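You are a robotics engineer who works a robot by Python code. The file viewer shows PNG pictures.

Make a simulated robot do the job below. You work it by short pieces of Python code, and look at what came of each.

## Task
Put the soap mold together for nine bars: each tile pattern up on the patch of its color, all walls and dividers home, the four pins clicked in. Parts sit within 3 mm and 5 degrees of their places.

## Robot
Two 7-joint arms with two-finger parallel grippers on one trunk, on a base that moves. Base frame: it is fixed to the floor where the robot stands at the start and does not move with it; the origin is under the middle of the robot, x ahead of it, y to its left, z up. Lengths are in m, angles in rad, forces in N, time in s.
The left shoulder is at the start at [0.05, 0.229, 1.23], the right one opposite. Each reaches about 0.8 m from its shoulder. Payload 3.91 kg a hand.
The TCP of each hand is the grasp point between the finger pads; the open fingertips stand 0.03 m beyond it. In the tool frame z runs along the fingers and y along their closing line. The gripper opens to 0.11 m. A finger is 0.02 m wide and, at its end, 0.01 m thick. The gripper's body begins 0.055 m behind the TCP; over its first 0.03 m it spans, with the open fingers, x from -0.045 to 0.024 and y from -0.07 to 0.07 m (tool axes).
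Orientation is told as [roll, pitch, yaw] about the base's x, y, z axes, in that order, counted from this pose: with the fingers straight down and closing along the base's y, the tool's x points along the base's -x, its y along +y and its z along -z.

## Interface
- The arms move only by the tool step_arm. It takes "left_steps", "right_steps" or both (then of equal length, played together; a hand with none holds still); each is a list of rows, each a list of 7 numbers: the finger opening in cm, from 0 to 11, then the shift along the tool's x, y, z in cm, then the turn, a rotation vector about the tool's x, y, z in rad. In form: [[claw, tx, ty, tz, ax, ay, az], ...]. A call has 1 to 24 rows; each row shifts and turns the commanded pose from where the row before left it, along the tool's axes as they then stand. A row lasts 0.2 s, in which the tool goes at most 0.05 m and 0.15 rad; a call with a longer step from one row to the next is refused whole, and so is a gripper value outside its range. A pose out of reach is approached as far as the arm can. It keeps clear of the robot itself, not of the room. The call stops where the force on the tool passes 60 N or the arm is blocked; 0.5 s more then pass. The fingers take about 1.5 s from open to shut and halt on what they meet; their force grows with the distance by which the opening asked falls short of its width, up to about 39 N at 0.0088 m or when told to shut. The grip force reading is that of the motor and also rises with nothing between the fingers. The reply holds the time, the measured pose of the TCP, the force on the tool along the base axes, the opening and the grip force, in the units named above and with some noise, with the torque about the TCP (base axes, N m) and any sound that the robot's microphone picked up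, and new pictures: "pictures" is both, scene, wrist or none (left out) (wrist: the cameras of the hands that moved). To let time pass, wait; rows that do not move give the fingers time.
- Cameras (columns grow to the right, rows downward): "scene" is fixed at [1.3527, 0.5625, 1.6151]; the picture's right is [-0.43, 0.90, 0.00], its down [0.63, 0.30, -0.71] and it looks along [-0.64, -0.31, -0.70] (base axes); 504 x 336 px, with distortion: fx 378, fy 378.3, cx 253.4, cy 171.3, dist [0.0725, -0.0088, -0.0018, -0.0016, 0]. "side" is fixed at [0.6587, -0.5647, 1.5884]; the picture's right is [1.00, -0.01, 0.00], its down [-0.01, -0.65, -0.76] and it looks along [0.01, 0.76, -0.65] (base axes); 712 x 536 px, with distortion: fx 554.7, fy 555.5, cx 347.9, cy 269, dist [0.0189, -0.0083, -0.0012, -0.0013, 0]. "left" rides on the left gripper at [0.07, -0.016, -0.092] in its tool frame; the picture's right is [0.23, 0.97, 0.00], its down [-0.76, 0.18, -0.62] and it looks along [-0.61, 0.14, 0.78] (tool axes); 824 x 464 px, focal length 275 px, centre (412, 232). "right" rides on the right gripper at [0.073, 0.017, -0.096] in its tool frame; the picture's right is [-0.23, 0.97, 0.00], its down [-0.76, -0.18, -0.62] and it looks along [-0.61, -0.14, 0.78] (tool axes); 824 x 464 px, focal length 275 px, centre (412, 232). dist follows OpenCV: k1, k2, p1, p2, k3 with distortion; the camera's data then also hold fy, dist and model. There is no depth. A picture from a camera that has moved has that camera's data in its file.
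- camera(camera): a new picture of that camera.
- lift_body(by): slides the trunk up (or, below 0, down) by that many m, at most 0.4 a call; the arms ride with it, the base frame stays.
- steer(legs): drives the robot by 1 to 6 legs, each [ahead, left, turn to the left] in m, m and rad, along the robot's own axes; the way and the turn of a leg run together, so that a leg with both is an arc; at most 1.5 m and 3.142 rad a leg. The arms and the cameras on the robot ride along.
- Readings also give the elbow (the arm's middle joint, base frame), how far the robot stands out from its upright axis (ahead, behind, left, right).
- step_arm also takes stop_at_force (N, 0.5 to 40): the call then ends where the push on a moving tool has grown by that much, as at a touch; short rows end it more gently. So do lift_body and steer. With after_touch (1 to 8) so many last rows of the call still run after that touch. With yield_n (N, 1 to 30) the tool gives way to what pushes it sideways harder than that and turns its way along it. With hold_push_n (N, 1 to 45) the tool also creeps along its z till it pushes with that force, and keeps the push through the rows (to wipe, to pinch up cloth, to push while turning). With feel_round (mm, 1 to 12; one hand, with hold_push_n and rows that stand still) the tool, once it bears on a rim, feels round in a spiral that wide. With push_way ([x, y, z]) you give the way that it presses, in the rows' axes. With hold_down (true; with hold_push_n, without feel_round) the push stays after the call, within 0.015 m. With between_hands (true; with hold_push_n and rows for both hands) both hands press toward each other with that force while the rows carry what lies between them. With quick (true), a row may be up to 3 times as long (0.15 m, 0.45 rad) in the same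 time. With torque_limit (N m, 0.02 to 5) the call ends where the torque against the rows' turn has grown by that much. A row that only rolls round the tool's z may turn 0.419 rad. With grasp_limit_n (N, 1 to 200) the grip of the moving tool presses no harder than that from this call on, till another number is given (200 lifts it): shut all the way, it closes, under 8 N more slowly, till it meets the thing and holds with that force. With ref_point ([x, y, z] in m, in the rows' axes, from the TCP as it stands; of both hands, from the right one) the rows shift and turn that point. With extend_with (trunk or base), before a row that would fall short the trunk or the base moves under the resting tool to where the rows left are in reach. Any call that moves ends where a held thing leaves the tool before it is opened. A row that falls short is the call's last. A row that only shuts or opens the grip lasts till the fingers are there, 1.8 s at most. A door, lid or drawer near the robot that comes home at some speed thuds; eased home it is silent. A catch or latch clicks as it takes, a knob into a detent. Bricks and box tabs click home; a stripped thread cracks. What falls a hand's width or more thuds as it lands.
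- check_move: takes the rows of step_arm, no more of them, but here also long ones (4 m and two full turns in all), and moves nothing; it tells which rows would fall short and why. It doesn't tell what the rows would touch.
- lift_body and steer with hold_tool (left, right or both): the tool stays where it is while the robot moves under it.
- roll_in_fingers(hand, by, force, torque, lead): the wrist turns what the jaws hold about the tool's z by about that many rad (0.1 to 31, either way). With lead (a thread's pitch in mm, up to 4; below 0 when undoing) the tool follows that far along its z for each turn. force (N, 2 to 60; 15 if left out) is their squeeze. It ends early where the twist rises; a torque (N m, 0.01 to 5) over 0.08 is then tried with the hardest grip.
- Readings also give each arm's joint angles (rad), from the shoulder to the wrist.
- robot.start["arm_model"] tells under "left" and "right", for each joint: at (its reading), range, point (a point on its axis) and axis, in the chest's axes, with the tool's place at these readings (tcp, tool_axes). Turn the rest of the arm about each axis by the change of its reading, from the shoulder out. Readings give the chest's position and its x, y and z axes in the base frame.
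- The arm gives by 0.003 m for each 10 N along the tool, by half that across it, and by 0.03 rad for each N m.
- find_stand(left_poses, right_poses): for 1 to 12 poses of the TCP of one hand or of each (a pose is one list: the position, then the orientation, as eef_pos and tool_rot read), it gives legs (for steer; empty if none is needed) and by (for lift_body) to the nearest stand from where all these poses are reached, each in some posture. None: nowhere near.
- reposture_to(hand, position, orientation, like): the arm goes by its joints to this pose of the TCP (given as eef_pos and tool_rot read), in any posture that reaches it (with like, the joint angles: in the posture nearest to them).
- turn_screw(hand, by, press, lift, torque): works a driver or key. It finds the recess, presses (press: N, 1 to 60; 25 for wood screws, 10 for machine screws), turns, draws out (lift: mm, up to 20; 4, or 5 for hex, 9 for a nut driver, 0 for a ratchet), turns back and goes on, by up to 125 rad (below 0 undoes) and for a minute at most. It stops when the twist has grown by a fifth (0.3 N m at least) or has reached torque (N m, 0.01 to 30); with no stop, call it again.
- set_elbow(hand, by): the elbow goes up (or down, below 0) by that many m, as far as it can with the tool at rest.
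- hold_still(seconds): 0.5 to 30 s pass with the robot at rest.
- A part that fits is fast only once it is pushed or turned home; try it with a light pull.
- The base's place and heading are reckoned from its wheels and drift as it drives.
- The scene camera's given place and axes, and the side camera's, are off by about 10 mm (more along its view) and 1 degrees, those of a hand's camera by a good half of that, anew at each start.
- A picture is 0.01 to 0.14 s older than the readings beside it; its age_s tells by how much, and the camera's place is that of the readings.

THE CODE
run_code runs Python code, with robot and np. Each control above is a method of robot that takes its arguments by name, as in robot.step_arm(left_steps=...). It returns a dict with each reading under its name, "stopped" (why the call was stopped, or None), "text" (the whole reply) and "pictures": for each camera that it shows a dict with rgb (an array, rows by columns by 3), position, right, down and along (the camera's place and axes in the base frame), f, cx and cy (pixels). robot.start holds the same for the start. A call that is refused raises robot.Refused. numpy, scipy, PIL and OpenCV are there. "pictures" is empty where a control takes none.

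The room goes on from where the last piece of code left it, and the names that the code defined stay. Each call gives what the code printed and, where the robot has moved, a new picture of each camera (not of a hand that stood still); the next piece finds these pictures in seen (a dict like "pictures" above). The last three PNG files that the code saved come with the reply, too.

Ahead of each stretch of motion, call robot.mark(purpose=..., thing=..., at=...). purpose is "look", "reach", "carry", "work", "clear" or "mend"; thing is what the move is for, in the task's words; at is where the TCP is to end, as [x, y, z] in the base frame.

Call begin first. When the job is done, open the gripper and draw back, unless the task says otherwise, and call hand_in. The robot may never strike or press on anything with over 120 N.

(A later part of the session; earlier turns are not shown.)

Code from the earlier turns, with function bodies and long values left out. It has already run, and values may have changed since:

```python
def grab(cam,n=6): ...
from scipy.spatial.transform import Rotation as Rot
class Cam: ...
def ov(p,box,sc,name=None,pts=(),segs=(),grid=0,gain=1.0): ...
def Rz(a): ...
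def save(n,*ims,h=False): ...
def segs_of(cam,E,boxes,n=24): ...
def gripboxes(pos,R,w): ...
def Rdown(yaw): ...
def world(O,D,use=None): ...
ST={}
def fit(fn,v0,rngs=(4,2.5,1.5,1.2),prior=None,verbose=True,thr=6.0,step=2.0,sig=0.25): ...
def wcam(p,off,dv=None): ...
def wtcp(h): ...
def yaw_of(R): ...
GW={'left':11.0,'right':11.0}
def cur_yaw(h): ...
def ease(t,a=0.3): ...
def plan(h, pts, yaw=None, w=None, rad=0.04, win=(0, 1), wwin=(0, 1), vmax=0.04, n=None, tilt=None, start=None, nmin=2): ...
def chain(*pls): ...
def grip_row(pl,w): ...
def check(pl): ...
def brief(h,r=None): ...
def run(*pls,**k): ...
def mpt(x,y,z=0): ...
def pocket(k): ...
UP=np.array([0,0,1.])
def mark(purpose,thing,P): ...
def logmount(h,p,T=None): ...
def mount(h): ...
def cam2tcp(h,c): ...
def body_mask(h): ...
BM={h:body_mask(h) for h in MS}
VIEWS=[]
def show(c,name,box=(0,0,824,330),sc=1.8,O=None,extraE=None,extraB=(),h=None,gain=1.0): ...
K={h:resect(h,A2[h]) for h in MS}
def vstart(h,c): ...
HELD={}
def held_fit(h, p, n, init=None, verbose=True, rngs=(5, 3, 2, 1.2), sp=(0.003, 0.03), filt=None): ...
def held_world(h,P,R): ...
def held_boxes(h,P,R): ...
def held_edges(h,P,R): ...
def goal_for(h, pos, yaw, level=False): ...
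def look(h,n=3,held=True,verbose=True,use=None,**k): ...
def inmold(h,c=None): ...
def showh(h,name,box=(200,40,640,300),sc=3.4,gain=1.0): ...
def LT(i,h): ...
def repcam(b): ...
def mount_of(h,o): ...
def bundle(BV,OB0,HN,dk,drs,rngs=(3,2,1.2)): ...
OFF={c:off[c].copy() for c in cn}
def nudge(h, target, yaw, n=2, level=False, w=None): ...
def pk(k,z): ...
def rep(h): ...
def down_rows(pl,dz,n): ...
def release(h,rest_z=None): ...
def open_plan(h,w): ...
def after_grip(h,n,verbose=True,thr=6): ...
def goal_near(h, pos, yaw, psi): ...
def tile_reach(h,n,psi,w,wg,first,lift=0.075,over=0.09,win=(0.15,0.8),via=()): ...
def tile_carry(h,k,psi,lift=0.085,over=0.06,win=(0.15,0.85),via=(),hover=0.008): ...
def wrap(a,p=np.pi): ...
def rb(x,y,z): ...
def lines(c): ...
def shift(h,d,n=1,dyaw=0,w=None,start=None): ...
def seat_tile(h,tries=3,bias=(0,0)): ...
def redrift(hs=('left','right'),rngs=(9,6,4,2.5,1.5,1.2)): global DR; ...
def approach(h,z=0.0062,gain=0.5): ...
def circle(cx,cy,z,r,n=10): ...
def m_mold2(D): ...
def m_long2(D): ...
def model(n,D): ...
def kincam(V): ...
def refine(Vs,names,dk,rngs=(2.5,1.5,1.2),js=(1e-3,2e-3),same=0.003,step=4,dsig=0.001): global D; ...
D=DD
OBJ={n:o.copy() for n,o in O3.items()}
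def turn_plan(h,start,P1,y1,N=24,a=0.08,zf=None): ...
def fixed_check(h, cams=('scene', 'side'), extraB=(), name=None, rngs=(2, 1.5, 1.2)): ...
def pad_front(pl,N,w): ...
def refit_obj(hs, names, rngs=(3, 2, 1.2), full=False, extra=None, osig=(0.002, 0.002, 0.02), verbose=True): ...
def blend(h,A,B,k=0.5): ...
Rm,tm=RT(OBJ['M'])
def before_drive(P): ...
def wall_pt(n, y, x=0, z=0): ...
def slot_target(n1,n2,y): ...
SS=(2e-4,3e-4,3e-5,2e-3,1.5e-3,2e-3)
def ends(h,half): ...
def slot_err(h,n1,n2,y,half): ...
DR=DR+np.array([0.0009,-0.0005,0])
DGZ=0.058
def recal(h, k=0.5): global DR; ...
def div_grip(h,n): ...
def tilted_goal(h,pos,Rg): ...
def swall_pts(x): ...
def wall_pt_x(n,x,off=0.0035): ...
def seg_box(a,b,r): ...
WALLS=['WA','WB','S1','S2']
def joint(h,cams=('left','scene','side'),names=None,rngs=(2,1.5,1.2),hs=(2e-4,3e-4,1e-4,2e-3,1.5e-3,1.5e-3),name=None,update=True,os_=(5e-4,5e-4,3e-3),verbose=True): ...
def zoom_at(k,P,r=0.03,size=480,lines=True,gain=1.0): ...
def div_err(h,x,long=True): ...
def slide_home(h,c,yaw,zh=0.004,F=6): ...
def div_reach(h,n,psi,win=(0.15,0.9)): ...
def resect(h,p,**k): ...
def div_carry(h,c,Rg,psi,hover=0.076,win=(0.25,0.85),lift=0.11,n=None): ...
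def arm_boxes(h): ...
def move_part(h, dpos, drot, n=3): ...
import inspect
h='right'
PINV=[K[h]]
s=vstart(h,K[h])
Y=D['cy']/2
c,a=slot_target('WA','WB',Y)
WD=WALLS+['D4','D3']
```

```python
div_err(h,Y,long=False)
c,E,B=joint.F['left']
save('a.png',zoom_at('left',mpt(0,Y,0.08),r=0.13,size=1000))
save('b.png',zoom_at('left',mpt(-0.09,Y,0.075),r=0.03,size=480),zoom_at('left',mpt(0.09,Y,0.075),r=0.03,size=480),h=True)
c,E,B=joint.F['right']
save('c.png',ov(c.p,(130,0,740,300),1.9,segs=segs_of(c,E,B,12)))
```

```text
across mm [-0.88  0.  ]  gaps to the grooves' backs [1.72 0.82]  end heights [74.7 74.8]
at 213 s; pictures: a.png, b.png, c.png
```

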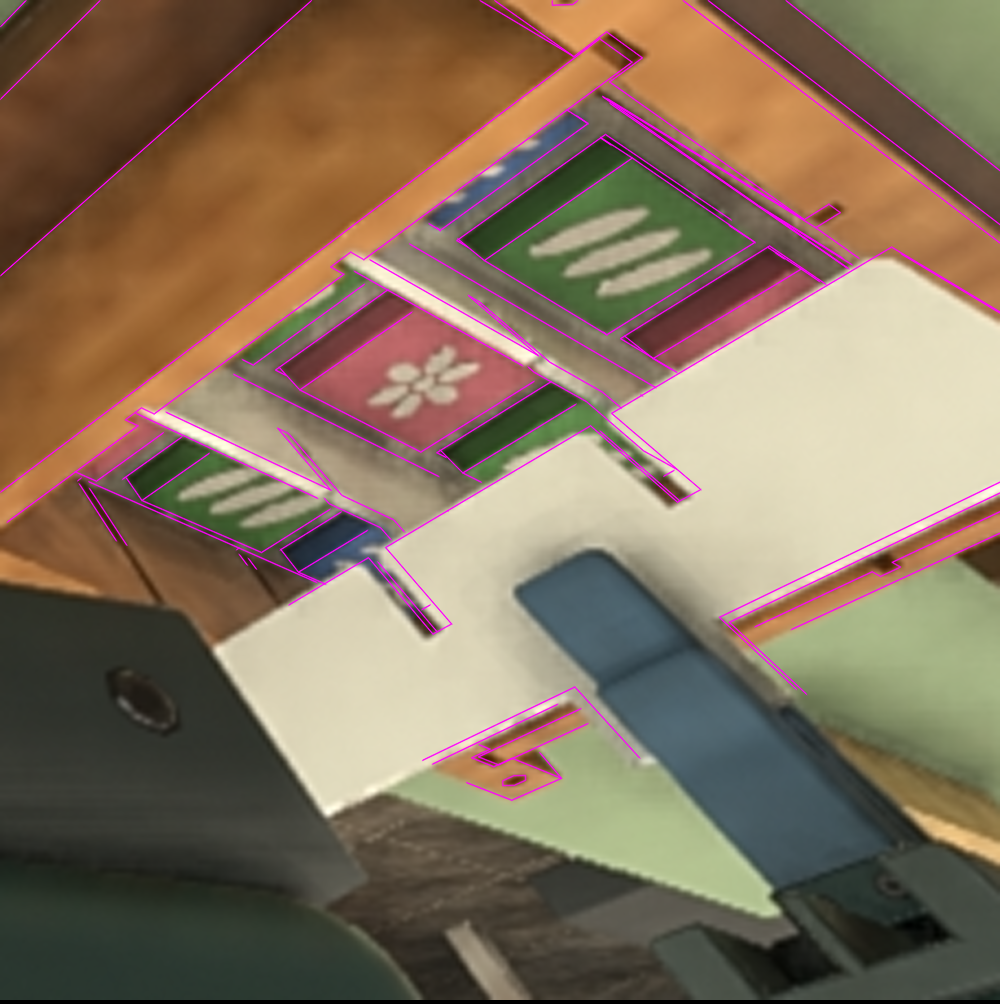

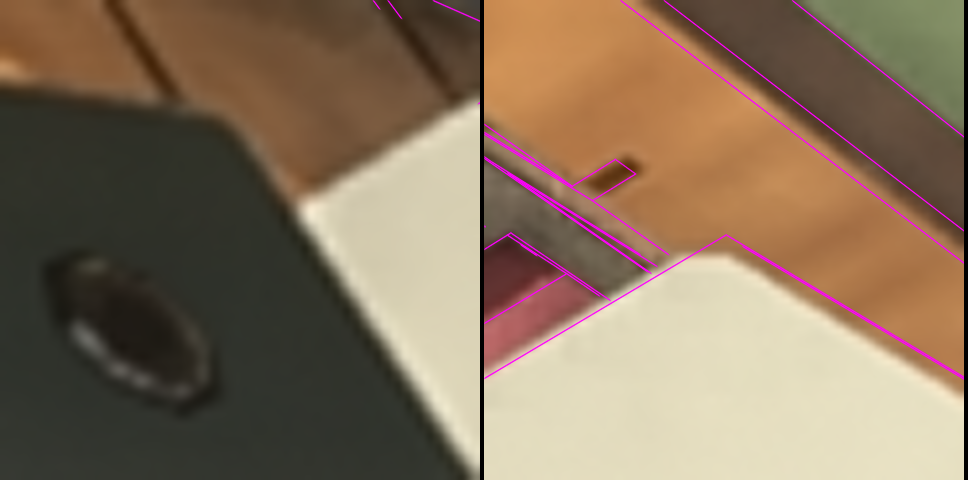

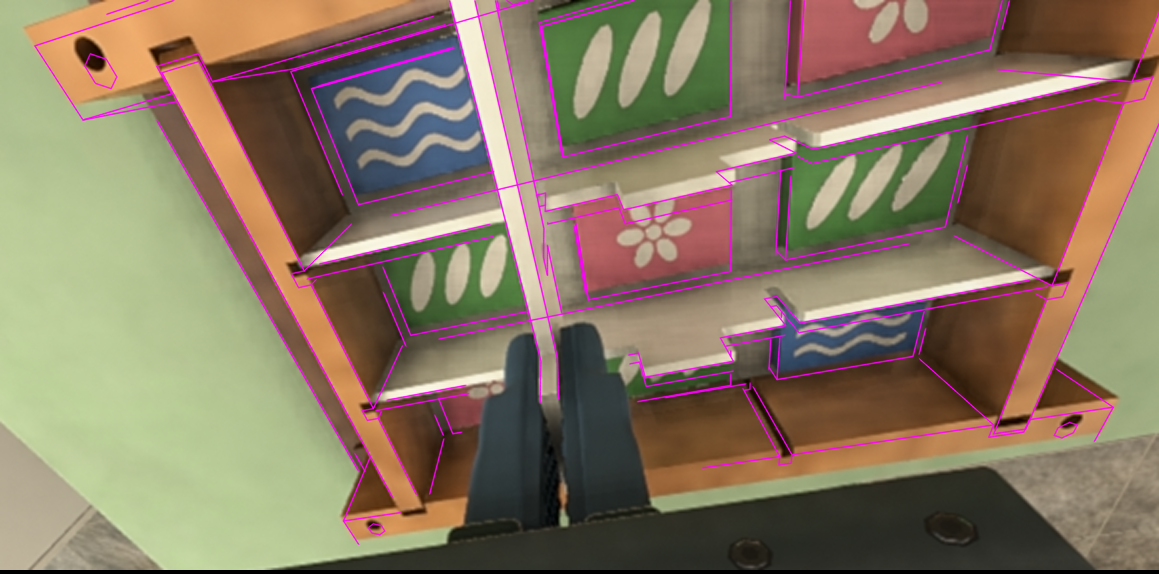

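```python
V=VIEWS[-1]; print(V['t'],V['held'][2]); 
for n in WD: OBJ[n]=V['O'][n].copy()
HELD[h]=V['held']
```

```text
212.7 [-0.0011  0.0001  0.0587]
at 213 s; pictures: none, as the robot has not moved
```

```python
def resect_ms(h,p,starts,extra=(),sp=(4e-3,4e-3),rngs=(4,2.5,1.5,1.2),verbose=True):
    p['mask']=BM[h]; c0=wcam(p,OFF[h],DR); E,B=world(OBJ,D); w=ST[h+'_gripper_width']; out=[]
    def f(v):
        c=c0.moved(v); return [(c,E,B+list(extra)+gripboxes(*cam2tcp(h,c),w))]
    for d in starts:
        cs=Cam(p,c0.R,c0.t+Rm@np.array(d))
        def f(v):
            c=cs.moved(v); return [(c,E,B+list(extra)+gripboxes(*cam2tcp(h,c),w))]
        v=fit(f,np.zeros(6),rngs=rngs,prior=lambda v:v/np.repeat(sp,3),verbose=False,step=3); c=cs.moved(v)
        P,R=cam2tcp(h,c); Pw,Rw=wtcp(h); n,med=fit.st[0]
        if verbose: print(np.array(d)*1e3,fit.st,'seen-read (mold axes)',((P-Pw)@Rm*1e3).round(2),(Rot.from_matrix(R@Rw.T).as_rotvec()@Rm*1e3).round(1))
        out.append((n/(med+0.15),c))
    return max(out,key=lambda x:x[0])[1]
p=K[h].p
ex=[(R,t,np.array(lo)-0.002,np.array(hi)+0.002) for R,t,lo,hi in held_boxes(h,*cam2tcp(h,wcam(p,OFF[h],DR)))]
c=resect_ms(h,p,[(x*1e-3,y*1e-3,0) for x in(-6,-3,0,3) for y in(-2,1)],extra=ex)
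K[h]=c; rep(h); showh(h,'a.png',(130,0,740,300),1.9)
```

```text
[-6. -2.  0.] [(2245, 0.19)] seen-read (mold axes) [-3.43 -1.35 -0.63] [ 2.4  1.4 -0.9]
[-6.  1.  0.] [(2247, 0.19)] seen-read (mold axes) [-3.43 -1.37 -0.62] [ 2.5  1.4 -1. ]
[-3. -2.  0.] [(2248, 0.19)] seen-read (mold axes) [-3.43 -1.38 -0.61] [ 2.6  1.4 -1. ]
[-3.  1.  0.] [(2247, 0.19)] seen-read (mold axes) [-3.43 -1.38 -0.61] [ 2.6  1.4 -1. ]
[ 0. -2.  0.] [(1293, 0.27)] seen-read (mold axes) [ 0.81 -2.29 -0.61] [ 6.7  3.3 -1.5]
[0. 1. 0.] [(1449, 0.22)] seen-read (mold axes) [ 0.61 -1.66 -0.58] [ 4.1  0.9 -0.4]
[ 3. -2.  0.] [(1048, 0.45)] seen-read (mold axes) [ 2.72 -5.35 -0.48] [20.  -1.  -1.5]
[3. 1. 0.] [(1337, 0.26)] seen-read (mold axes) [ 2.91 -1.86 -0.56] [ 5.  -0.5  0.4]
   part in mold mm [-2.61 41.8  74.09] yaw mrad 1575.6 tilt [1.6 2.5]
at 213 s; pictures: a.png
```

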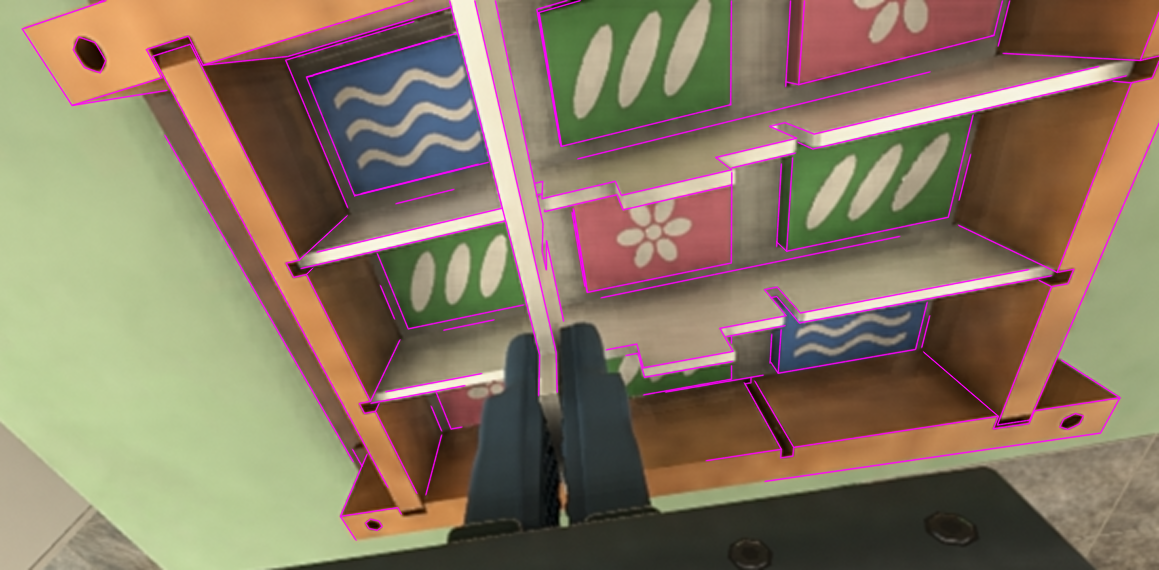

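```python
VIEWS[-1]['c']=c; recal(h,1.0)
joint(h,names=WD); rep(h); div_err(h,Y,long=False)
save('a.png',zoom_at('left',mpt(0.02,Y,0.08),r=0.09,size=1000))
```

```text
fit n,med px: [(3740, 0.16), (2269, 0.21), (1063, 0.18), (1024, 0.24)]
   in-hand change [ 0.02 -0.26  0.18 -1.51 -0.35 -0.56]
   WA [-96.26  -0.07] -0.3; WB [95.91  0.09] -0.3; S1 [   0.41 -130.77] -0.4; S2 [ -0.23 130.62] -1.2; D4 [29.46 -0.15] -0.1; D3 [-29.75  -0.57] 2.1
   part in mold mm [-2.39 41.84 74.51] yaw mrad 1575.2 tilt [1.3 0.1]
   across mm [-0.51  0.11]  gaps to the grooves' backs [-0.88  3.57]  end heights [74.5 74.5]
at 213 s; pictures: a.png
```

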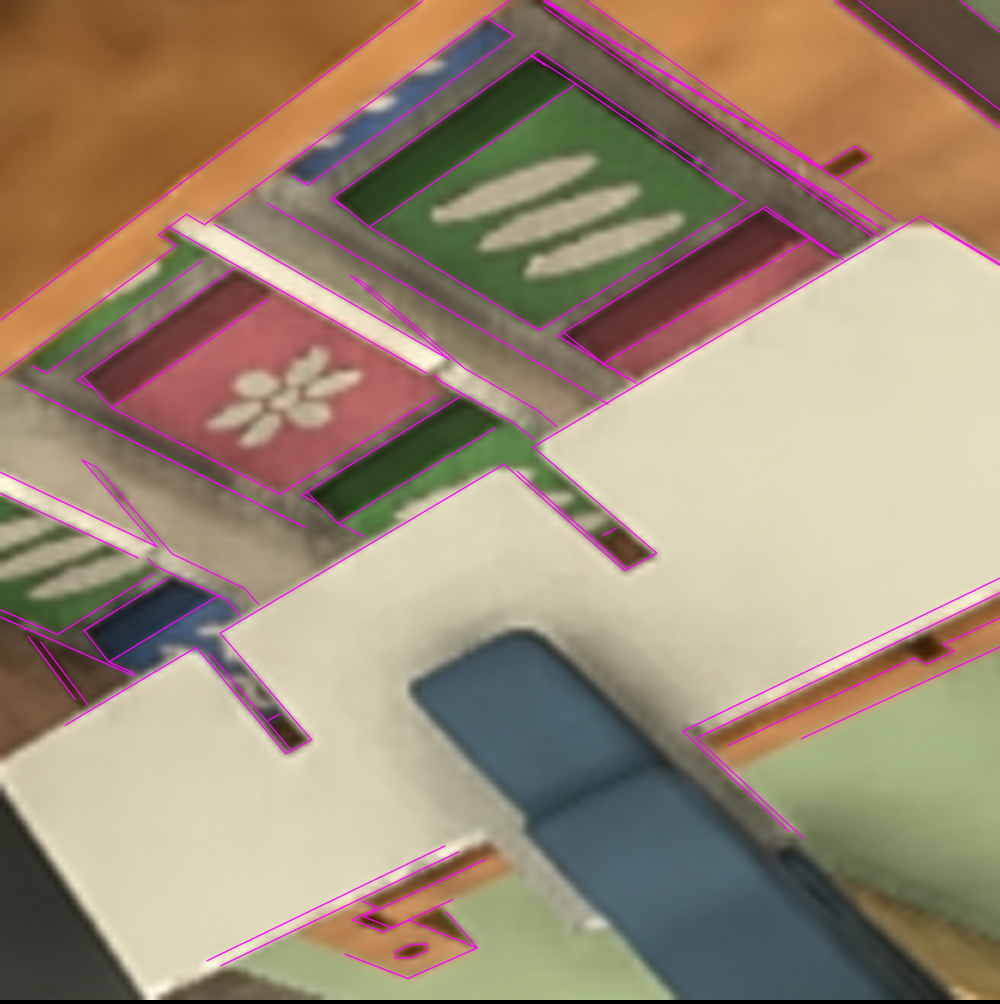

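```python
c,a=slot_target('WA','WB',Y); print(c*1e3,a*1e3)
r=run(nudge(h,[-0.0002,c[1],0.062],np.pi/2+a+0.001,n=4),stop_at_force=3)
look(h,sp=(1e-5,1e-4)); joint(h,names=WD); rep(h); div_err(h,Y,long=False)
```

```text
[-0.1631 42.0421  0.    ] 0.9137177664920729
[right t=214.0] P=[0.6246 0.4115 1.0006] yaw=188.96 tilt=[ 0.0029 -0.0056] F=[0.2, 0.6, -1.1] T=[0.0, -0.01, -0.03] w=0.0033 g=39.0 chest z=1.2337
    q=[1.3, 0.433, -1.388, 1.812, 1.34, -1.691, -1.504] stopped=None
    > right joints allow a turn about the tool's z of: [4.538, -1.396]
    off target mm [-1.6138 -0.1779 -1.6117] deg -0.05
  fit n,med px: [(328, 0.12)]
   held D2 t mm [-0.82  0.13 58.55] change mm/mrad [-0.  0. -0. -0. -0. -0.] sd [0.01 0.01 0.01 0.1  0.09 0.09]
  fit n,med px: [(2337, 0.17)]
   right seen-read TCP mm [ 0.27 -0.    0.85] rot mrad [ 0.5  1.3 -1.4] cam off [-1.  -0.8 -0.6 -2.3 -1.6 -0.8]
  fit n,med px: [(3845, 0.16), (2177, 0.22), (1065, 0.18), (965, 0.24)]
   in-hand change [-0.02 -0.03  0.11 -0.23 -0.02  0.05]
   WA [-96.28  -0.11] -0.3; WB [95.91  0.11] -1.0; S1 [   0.43 -130.8 ] -0.7; S2 [ -0.2  130.63] -1.6; D4 [29.48 -0.31] -0.1; D3 [-29.76  -0.65] 2.2
   part in mold mm [-1.49 42.05 61.38] yaw mrad 1566.6 tilt [ 2.4 -0.2]
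   across mm [ 0.51 -0.47]  gaps to the grooves' backs [0.03 2.69]  end heights [61.4 61.4]
at 214 s; pictures: scene, right, side
```

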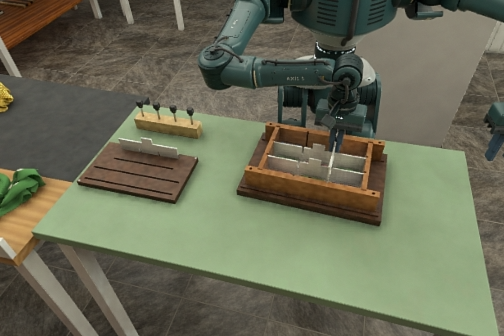

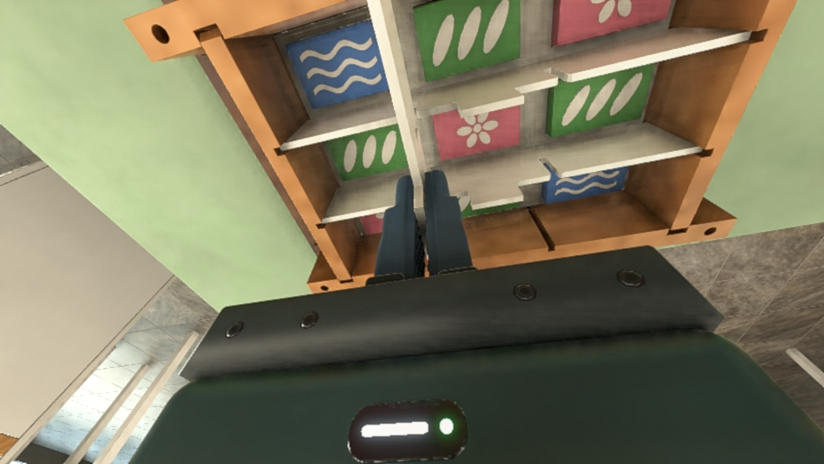

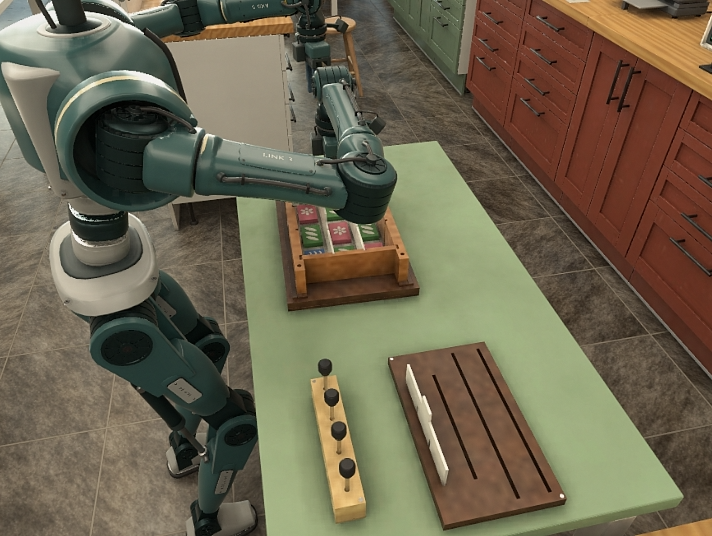

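```python
pl=shift(h,[0.0012,0.0,0.0],n=1,dyaw=0.004); pl=chain(pl,down_rows(pl,0.013,5))
r=run(pl,stop_at_force=2.5)
look(h,sp=(1e-5,1e-4),verbose=False); joint(h,names=WD); rep(h); div_err(h,Y,long=False)
```

```text
[right t=215.7] P=[0.6273 0.4131 0.9888] yaw=189.36 tilt=[ 0.002  -0.0058] F=[0.4, 0.9, -1.1] T=[0.03, 0.0, -0.05] w=0.0033 g=38.7 chest z=1.2337
    q=[1.279, 0.435, -1.403, 1.799, 1.316, -1.667, -1.525] stopped=None
    > right joints allow a turn about the tool's z of: [4.538, -1.396]
    off target mm [1.1994 1.4597 0.3113] deg 0.26
  fit n,med px: [(3992, 0.16), (2047, 0.21), (1034, 0.18), (917, 0.24)]
   in-hand change [ 0.03  0.06  0.08 -0.14 -0.1  -1.05]
   WA [-96.27  -0.06] -0.4; WB [95.89  0.12] -1.3; S1 [   0.49 -130.76] -0.3; S2 [ -0.17 130.64] -1.3; D4 [29.5  -0.15] -0.1; D3 [-29.75  -0.62] 2.3
   part in mold mm [ 0.84 41.84 48.31] yaw mrad 1573.1 tilt [2.5 0.3]
   across mm [-0.34 -0.11]  gaps to the grooves' backs [2.34 0.37]  end heights [48.3 48.3]
at 216 s; pictures: scene, right, side
```

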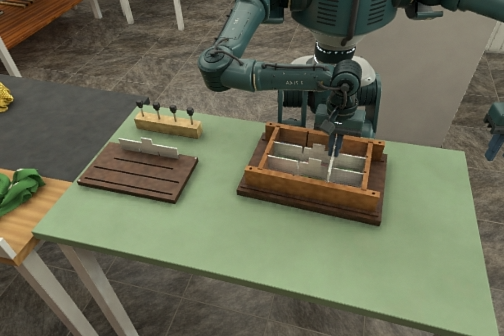

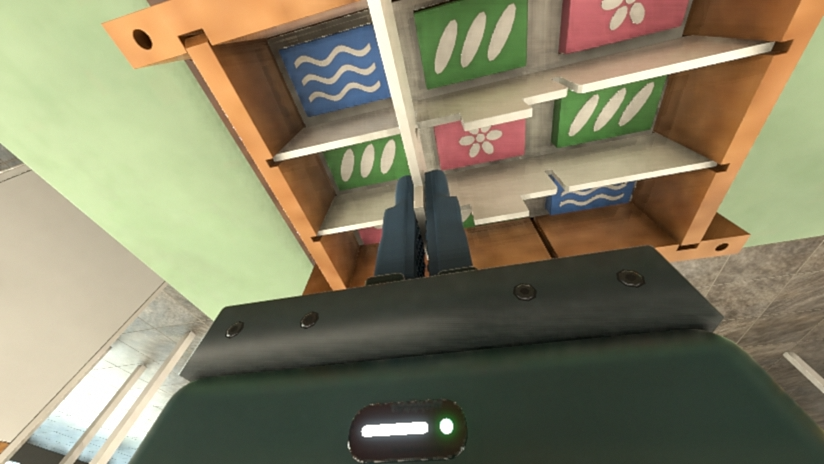

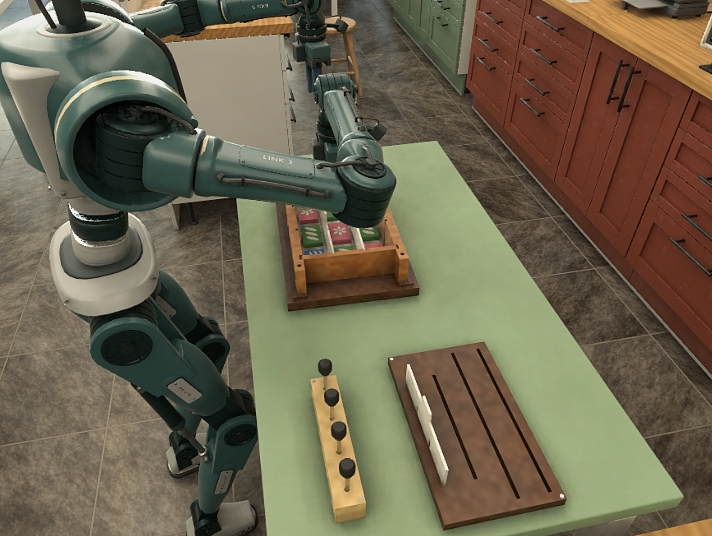

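```python
r=run(nudge(h,[-0.0000,0.0418,0.0315],np.pi/2+0.001,n=4,level=0.7),stop_at_force=4)
look(h,sp=(1e-5,1e-4),verbose=False); joint(h,names=WD); rep(h); div_err(h,Y,long=False)
```

```text
[right t=217.0] P=[0.6259 0.4116 0.9719] yaw=189.48 tilt=[ 0.002  -0.0058] F=[-0.1, -0.7, -1.0] T=[0.01, 0.0, -0.02] w=0.0033 g=38.8 chest z=1.2337
    q=[1.253, 0.433, -1.422, 1.787, 1.286, -1.641, -1.534] stopped=None
    > right joints allow a turn about the tool's z of: [4.712, -1.396]
    off target mm [-0.5865  0.0237  0.37  ] deg 0.45
  fit n,med px: [(4102, 0.17), (1968, 0.22), (1005, 0.18), (856, 0.25)]
   in-hand change [-0.01 -0.07  0.03  1.18  0.04  0.21]
   WA [-96.39  -0.03] 0.1; WB [95.88  0.35] -1.6; S1 [   0.45 -130.77] -0.1; S2 [ -0.15 130.68] -0.9; D4 [29.43 -0.19] -0.1; D3 [-29.9   -0.73] 2.6
   part in mold mm [ 0.69 42.02 31.72] yaw mrad 1574.0 tilt [2.7 0.8]
   across mm [-0.27 -0.08]  gaps to the grooves' backs [2.34 0.51]  end heights [31.8 31.6]
at 217 s; pictures: scene, right, side
```

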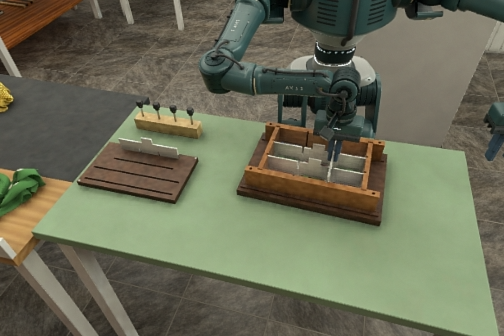

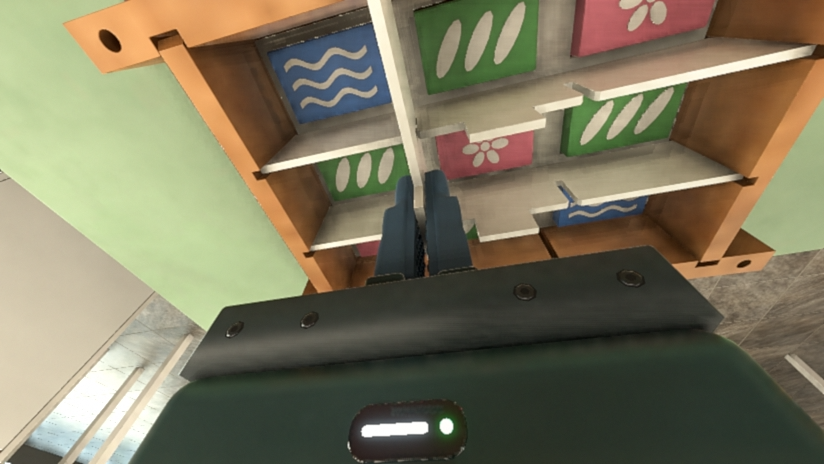

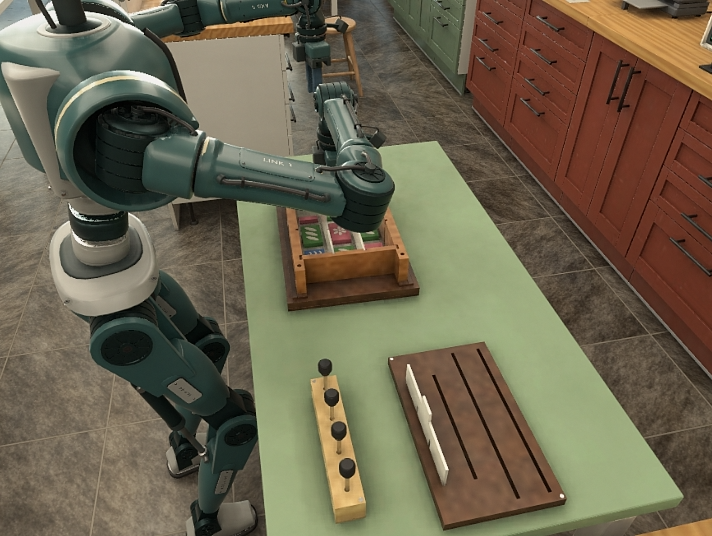

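```python
pl=shift(h,[-0.0007,-0.0001,-0.001],n=1); pl=chain(pl,down_rows(pl,0.007,3)); pl=chain(pl,down_rows(pl,0.015,3)); pl=chain(pl,down_rows(pl,0.0075,3))
r=run(pl,stop_at_force=5)
look(h,sp=(1e-5,1e-4),verbose=False); joint(h,names=WD); rep(h); div_err(h,Y,long=False)
```

```text
[right t=219.9] P=[0.6255 0.4116 0.9446] yaw=189.48 tilt=[ 0.002  -0.0058] F=[-0.2, 0.4, 0.9] T=[-0.01, -0.07, 0.01] w=0.0033 g=39.2 chest z=1.2337
    q=[1.21, 0.431, -1.454, 1.768, 1.236, -1.595, -1.543] stopped=stopped in row 10 (right hand): the force on the tool changed by as much as was asked; the commanded pose now lies on the row's line, as far along as the tool got
    > right joints allow a turn about the tool's z of: [4.712, -1.396]
    > stopped in row 10 (right hand): the force on the tool changed by as much as was asked; the commanded pose now lies on the row's line, as far along as the tool got
    off target mm [-0.8846  0.0138  3.3768] deg 0.11
  fit n,med px: [(3963, 0.19), (1933, 0.21), (990, 0.18), (771, 0.25)]
   in-hand change [-0.09  0.01  0.09 -0.46  0.5   0.72]
   WA [-96.47   0.06] 0.1; WB [95.88  0.09] -1.4; S1 [   0.24 -130.55] 1.2; S2 [ -0.57 130.51] 1.0; D4 [28.63 -0.19] 3.1; D3 [-30.76  -0.6 ] 3.4
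   part in mold mm [-1.03 42.03  4.57] yaw mrad 1574.5 tilt [1.6 0.6]
   across mm [-0.4   0.24]  gaps to the grooves' backs [0.7  2.23]  end heights [4.6 4.5]
at 220 s; pictures: scene, right, side
```

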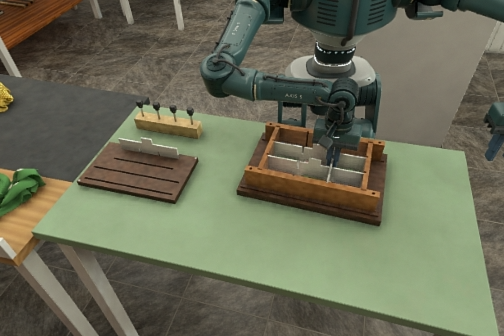

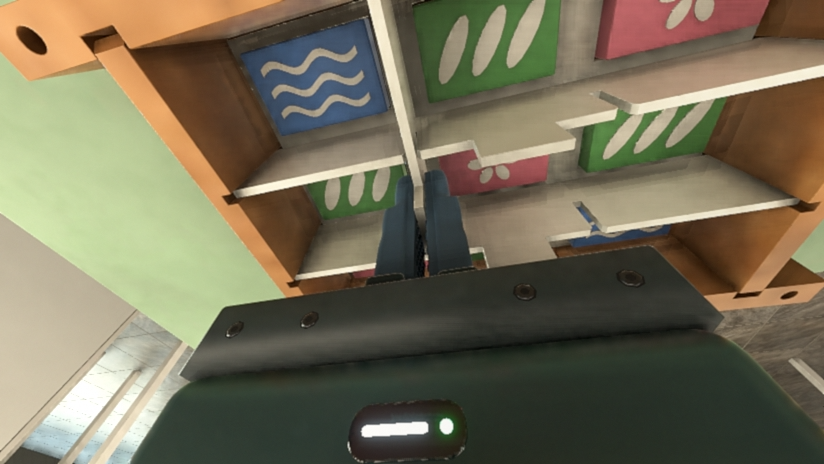

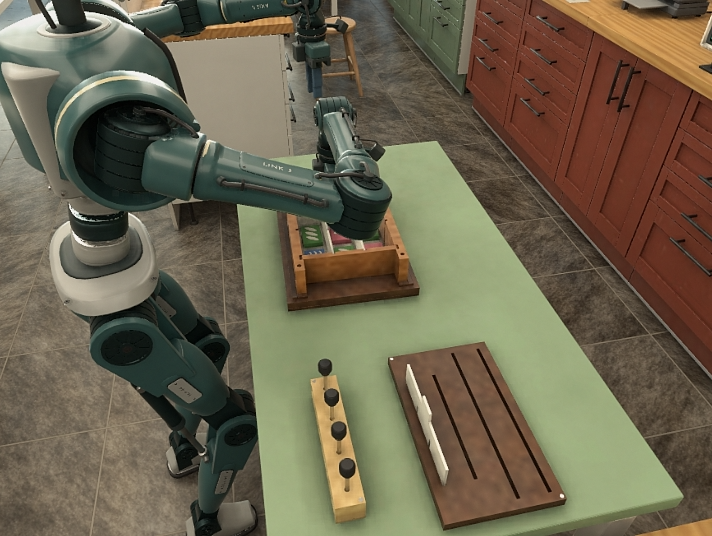

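```python
recal(h,1.0); DR189=DR.copy()
Vr=[V for V in VIEWS if V.get('rest')][-1]; print(Vr['t'],Vr['DR'],DR189); DRrack=Vr['DR'].copy()
release(h,rest_z=0.004); DR=DRrack.copy()
P,R=wtcp(h); s=(P,R,cur_yaw(h),GW[h]); n='D1'; G=OBJ[n][:3]+UP*DGZ
op=dict(h=h,rows=[[2.2,0,0,0,0,0,0]],Ps=P[None],Rs=[R],end=(P,R,s[2],2.2))
pr=chain(op,plan(h,[P+UP*0.075,G+UP*0.095,G+UP*0.058],yaw=OBJ[n][3]+np.pi/2,start=op['end'],win=(0.15,0.9),rad=0.025,vmax=0.045))
c1=check(pr); print(len(pr['rows']),c1,np.degrees(s[2])); assert c1.startswith('every')
print((pr['Ps'][:8]-P)@Rm*1e3)
mark('reach','short divider',G)
r=run(pr); assert not r['stopped']
p=grab(h,3); logmount(h,p); K[h]=resect(h,p); PINV.append(K[h]); showh(h,'a.png',(250,0,600,300),2.6)
```

```text
204.6 [ 0.0006  0.0062 -0.0012] [-0.0019  0.0052 -0.0012]
26 every row is in reach 189.47605563666355
[[  0.       0.       0.    ]
 [  0.       0.       0.    ]
 [  0.       0.       2.339 ]
 [  0.       0.       9.356 ]
 [  0.       0.      21.0511]
 [  0.       0.      37.4242]
 [  0.1276  -1.3146  58.3303]
 [  2.0079 -20.6782  73.2339]]
[right t=226.5] P=[ 0.7578 -0.0963  0.981 ] yaw=101.17 tilt=[-0.0053 -0.0041] F=[-0.5, 0.5, -0.4] T=[0.01, 0.04, -0.03] w=0.0221 g=0.2 chest z=1.2344
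    q=[1.084, 1.73, -1.36, 1.689, 1.609, -1.293, -1.354] stopped=None
    > right joints allow a turn about the tool's z of: [4.363, -1.571]
    off target mm [-2.2015 -1.9128  0.6833] deg 0.01
  fit n,med px: [(190, 0.08)]
   right seen-read TCP mm [-0.2   0.54 -1.91] rot mrad [1.5 3.5 1.3] cam off [-0.6 -0.8  2.9 -0.  -0.5  0.2]
at 226 s; pictures: scene, right, side, a.png
```

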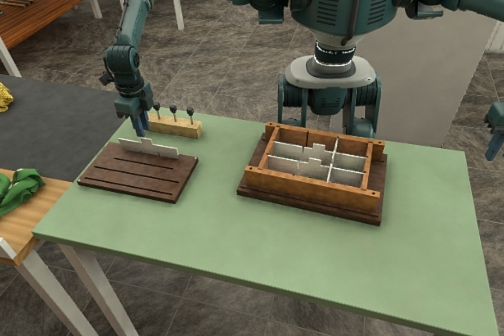

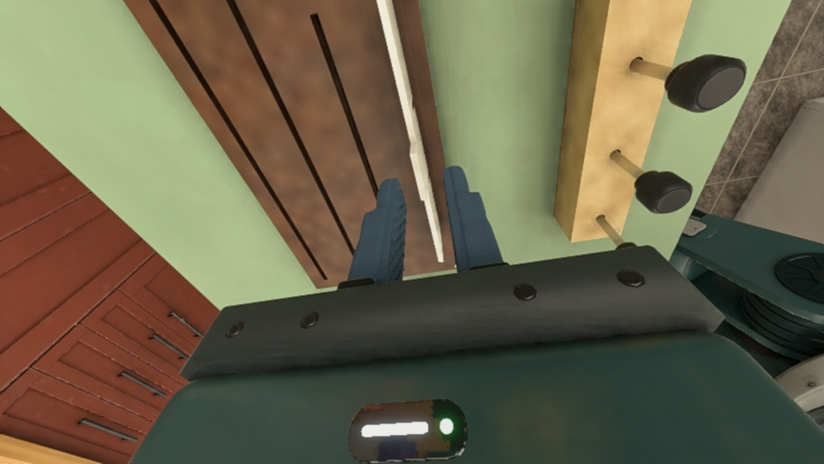

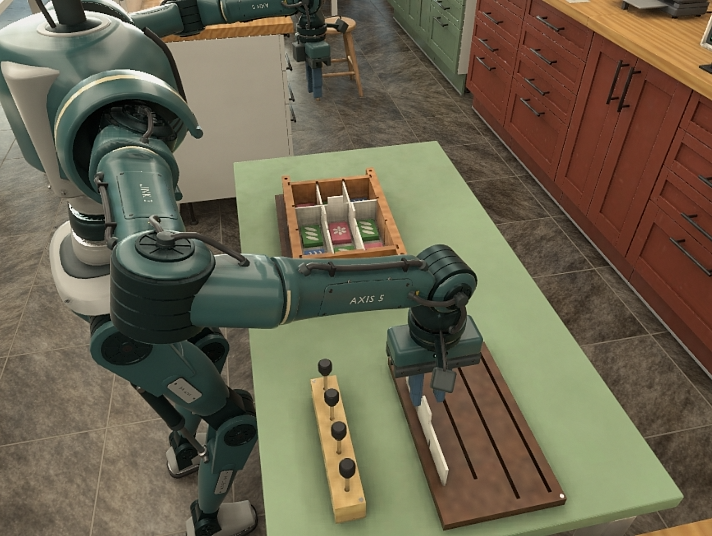

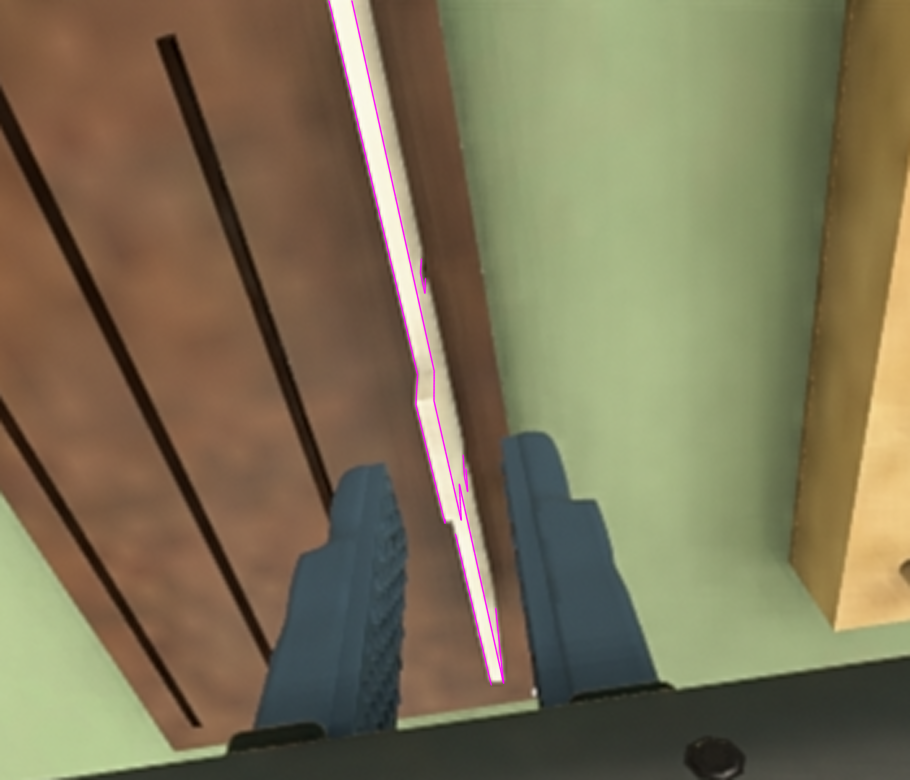

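```python
def kstart(h): P,R=wtcp(h); return (P,R,cur_yaw(h),GW[h])
n='D1'; G=OBJ[n][:3]+UP*DGZ; s=kstart(h); psi=s[2]+wrap(OBJ[n][3]+np.pi/2-s[2])
r=run(plan(h,[G+UP*0.004],yaw=psi,start=s,n=5,win=(0,0.5)))
p=grab(h,3); logmount(h,p); K[h]=resect(h,p,rngs=(4,2.5,1.5,1.2),sp=(0.7e-3,0.6e-3)); s=vstart(h,K[h]); print('   off',((s[0]-G)@Rm*1e3).round(1),round((s[2]-psi)*1e3,1))
PINV.append(K[h])
if np.abs((s[0]-G)[:2]).max()<0.004:
    Gz=G.copy(); Gz[2]+=s[0][2]-wtcp(h)[0][2]
    pr=plan(h,[Gz],yaw=s[2]+0.6*(psi-s[2]),start=s,n=1); r=run(chain(pr,grip_row(pr,0.0)))
    after_grip(h,n); showh(h,'a.png',(250,0,600,300),2.6)
```

```text
[right t=227.7] P=[ 0.7602 -0.0925  0.927 ] yaw=101.23 tilt=[0.0018 0.0014] F=[-0.1, 0.0, -0.9] T=[0.03, 0.02, -0.01] w=0.0221 g=0.0 chest z=1.2344
    q=[1.009, 1.662, -1.438, 1.63, 1.6, -1.141, -1.351] stopped=None
    > right joints allow a turn about the tool's z of: [4.363, -1.571]
    off target mm [0.2031 1.8843 0.6833] deg 0.07
  fit n,med px: [(205, 0.07)]
   right seen-read TCP mm [-1.17 -0.65  0.19] rot mrad [ 3.   0.2 -0.8] cam off [ 0.7  1.  -1.  -0.2 -0.5  1.2]
   off [-0.8  1.4  4.9] 0.3
[right t=228.6] P=[ 0.7616 -0.0927  0.9225] yaw=101.17 tilt=[-0.0027 -0.0016] F=[-0.7, -0.3, -0.1] T=[-0.02, 0.0, -0.01] w=0.0033 g=39.0 chest z=1.2344
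    q=[1.004, 1.653, -1.443, 1.621, 1.59, -1.131, -1.347] stopped=None
    > right joints allow a turn about the tool's z of: [4.363, -1.571]
    off target mm [ 1.6029  1.6826 -0.0051] deg 0.0
  fit n,med px: [(196, 0.06)]
   gripped D1 in tool mm [ 0.37  0.38 58.76] rot [    3.5    -1.5 -1570.8] moved [1.1 0.4 0.7] seen-read [-0.3 -0.6  0.6]
at 229 s; pictures: scene, right, side, a.png
```

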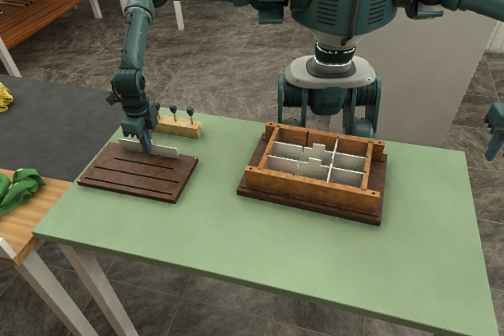

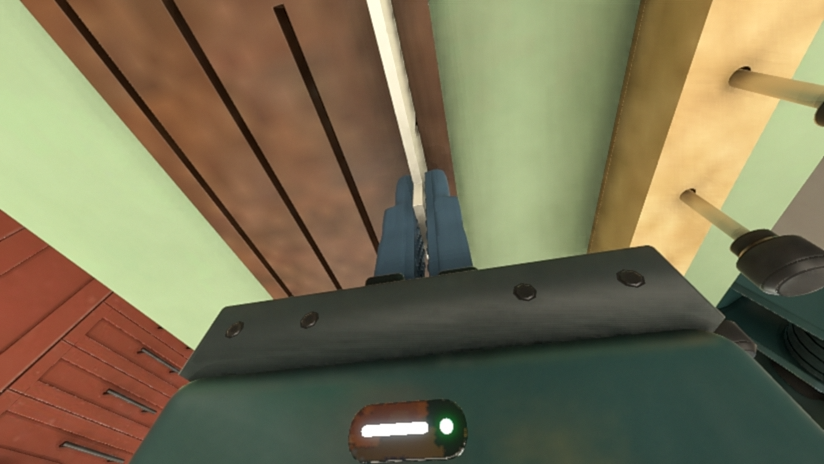

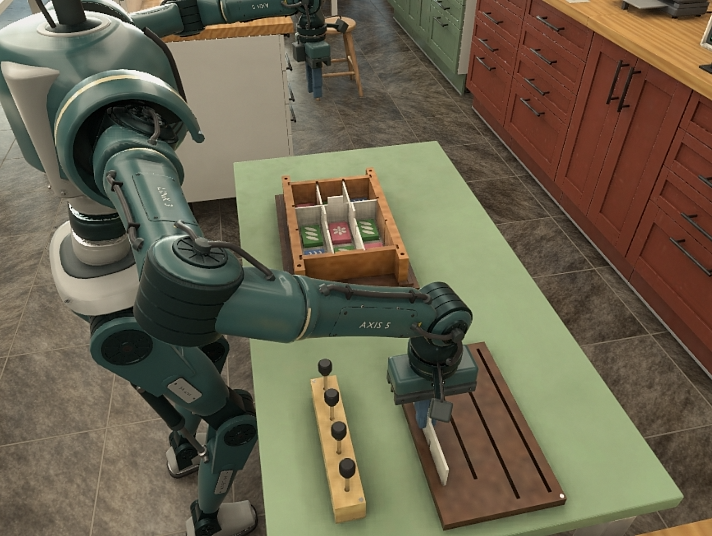

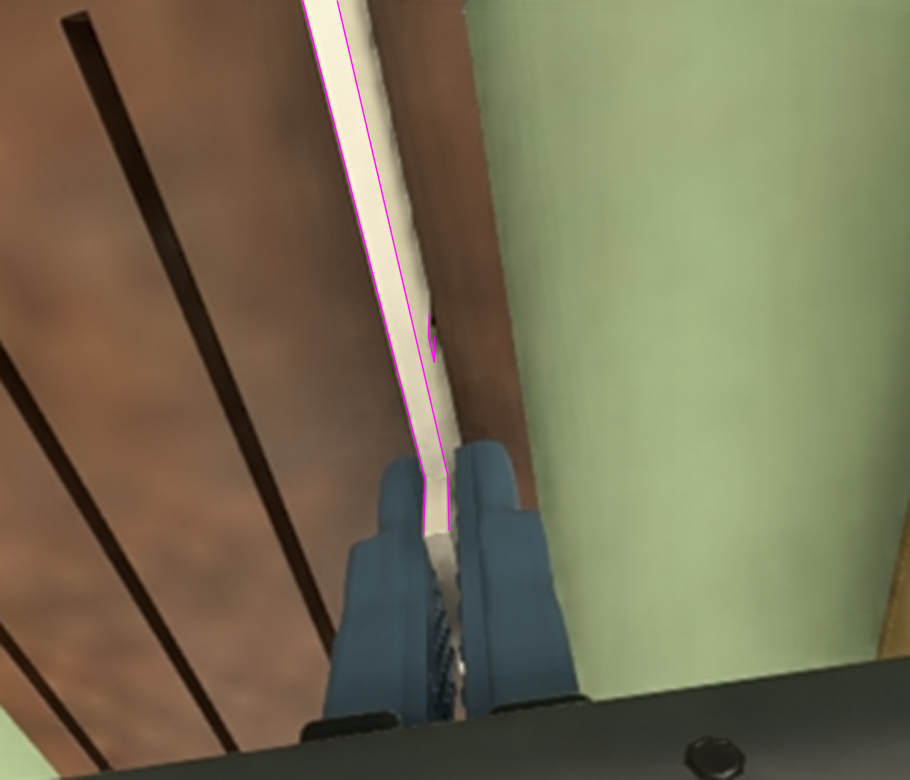

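```python
PINV.append(K[h]); DRrack=DR.copy(); DR=DR189.copy(); Y=-D['cy']/2; WD=WALLS+['D4','D3','D2']
c,a=slot_target('WA','WB',Y); print(c*1e3,a*1e3)
s=kstart(h); psi=OBJ['M'][3]+np.pi
Q,y,tl=tilted_goal(h,mpt(c[0],c[1],0),Rm@Rz(np.pi/2+a)); y+=2*np.pi*np.round((psi-y)/(2*np.pi)); print('tool yaw',np.degrees(y),tl)
mark('carry','short divider',Q+UP*0.004)
p1=plan(h,[s[0]+UP*0.016],start=s,n=3,tilt=Rot.from_matrix(s[1]@Rdown(s[2]).T).as_rotvec())
p2=plan(h,[s[0]+UP*0.115,Q+UP*0.103,Q+UP*0.071],yaw=y,tilt=tl,start=p1['end'],win=(0.27,0.88),rad=[0.03,0.02],vmax=0.042)
c1=check(chain(p1,p2)); print(len(p2['rows']),c1); assert c1.startswith('every')
r=run(p1,stop_at_force=10); assert not r['stopped']
r=run(p2); assert not r['stopped']
look(h,sp=SS); joint(h,names=WD,update=False); rep(h); div_err(h,Y,long=False); showh(h,'a.png',(130,0,740,300),1.9)
```

```text
[ -0.3204 -41.951    0.    ] 0.20938022739049086
tool yaw 189.0218570954278 [ 0.0018 -0.003  -0.    ]
31 every row is in reach
[right t=229.7] P=[ 0.7598 -0.0959  0.9383] yaw=101.17 tilt=[-0.0047 -0.0019] F=[-0.5, -0.3, -0.2] T=[0.0, 0.01, 0.02] w=0.0032 g=38.7 chest z=1.2344
    q=[1.018, 1.674, -1.414, 1.639, 1.595, -1.173, -1.351] stopped=None
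    > right joints allow a turn about the tool's z of: [4.363, -1.571]
    off target mm [ 0.6973 -2.2008 -0.2   ] deg 0.0
[right t=236.7] P=[0.6398 0.3282 1.011 ] yaw=188.79 tilt=[0.001  0.0002] F=[-0.3, -0.6, 0.6] T=[-0.01, 0.01, 0.02] w=0.0032 g=38.9 chest z=1.2315
    q=[1.243, 0.707, -1.297, 2.026, 1.372, -1.728, -1.576] stopped=None
    > right joints allow a turn about the tool's z of: [4.538, -1.396]
    off target mm [ 1.6631 -0.6771 -0.4138] deg -0.23
  fit n,med px: [(325, 0.1)]
   held D1 t mm [ 0.32  0.39 58.76] change mm/mrad [-0.   0.  -0.   1.1  0.9 -0. ] sd [0.02 0.15 0.03 1.72 0.36 0.38]
  fit n,med px: [(2472, 0.24)]
   right seen-read TCP mm [-0.51 -1.87  0.69] rot mrad [ 0.9  2.  -1.3] cam off [ 0.3  0.2 -0.4 -1.7 -1.3  1. ]
  fit n,med px: [(4058, 0.17), (2306, 0.25), (1090, 0.17), (497, 0.24)]
   in-hand change [ 0.05  0.23 -0.16  1.76 -0.03 -0.37]
   WA [-95.98  -0.14] 0.3; WB [95.98  0.04] -0.8; S1 [   0.39 -130.8 ] -0.3; S2 [ -0.39 130.33] 0.5; D4 [28.83 -0.32] 3.6; D3 [-30.38  -0.35] 3.9; D2 [-1.09 42.08] 3.6
   part in mold mm [  0.08 -44.6   71.26] yaw mrad 1565.6 tilt [0.  6.2]
   across mm [-2.16 -3.13]  gaps to the grooves' backs [1.8 1. ]  end heights [71.8 70.7]
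at 237 s; pictures: scene, right, side, a.png
```

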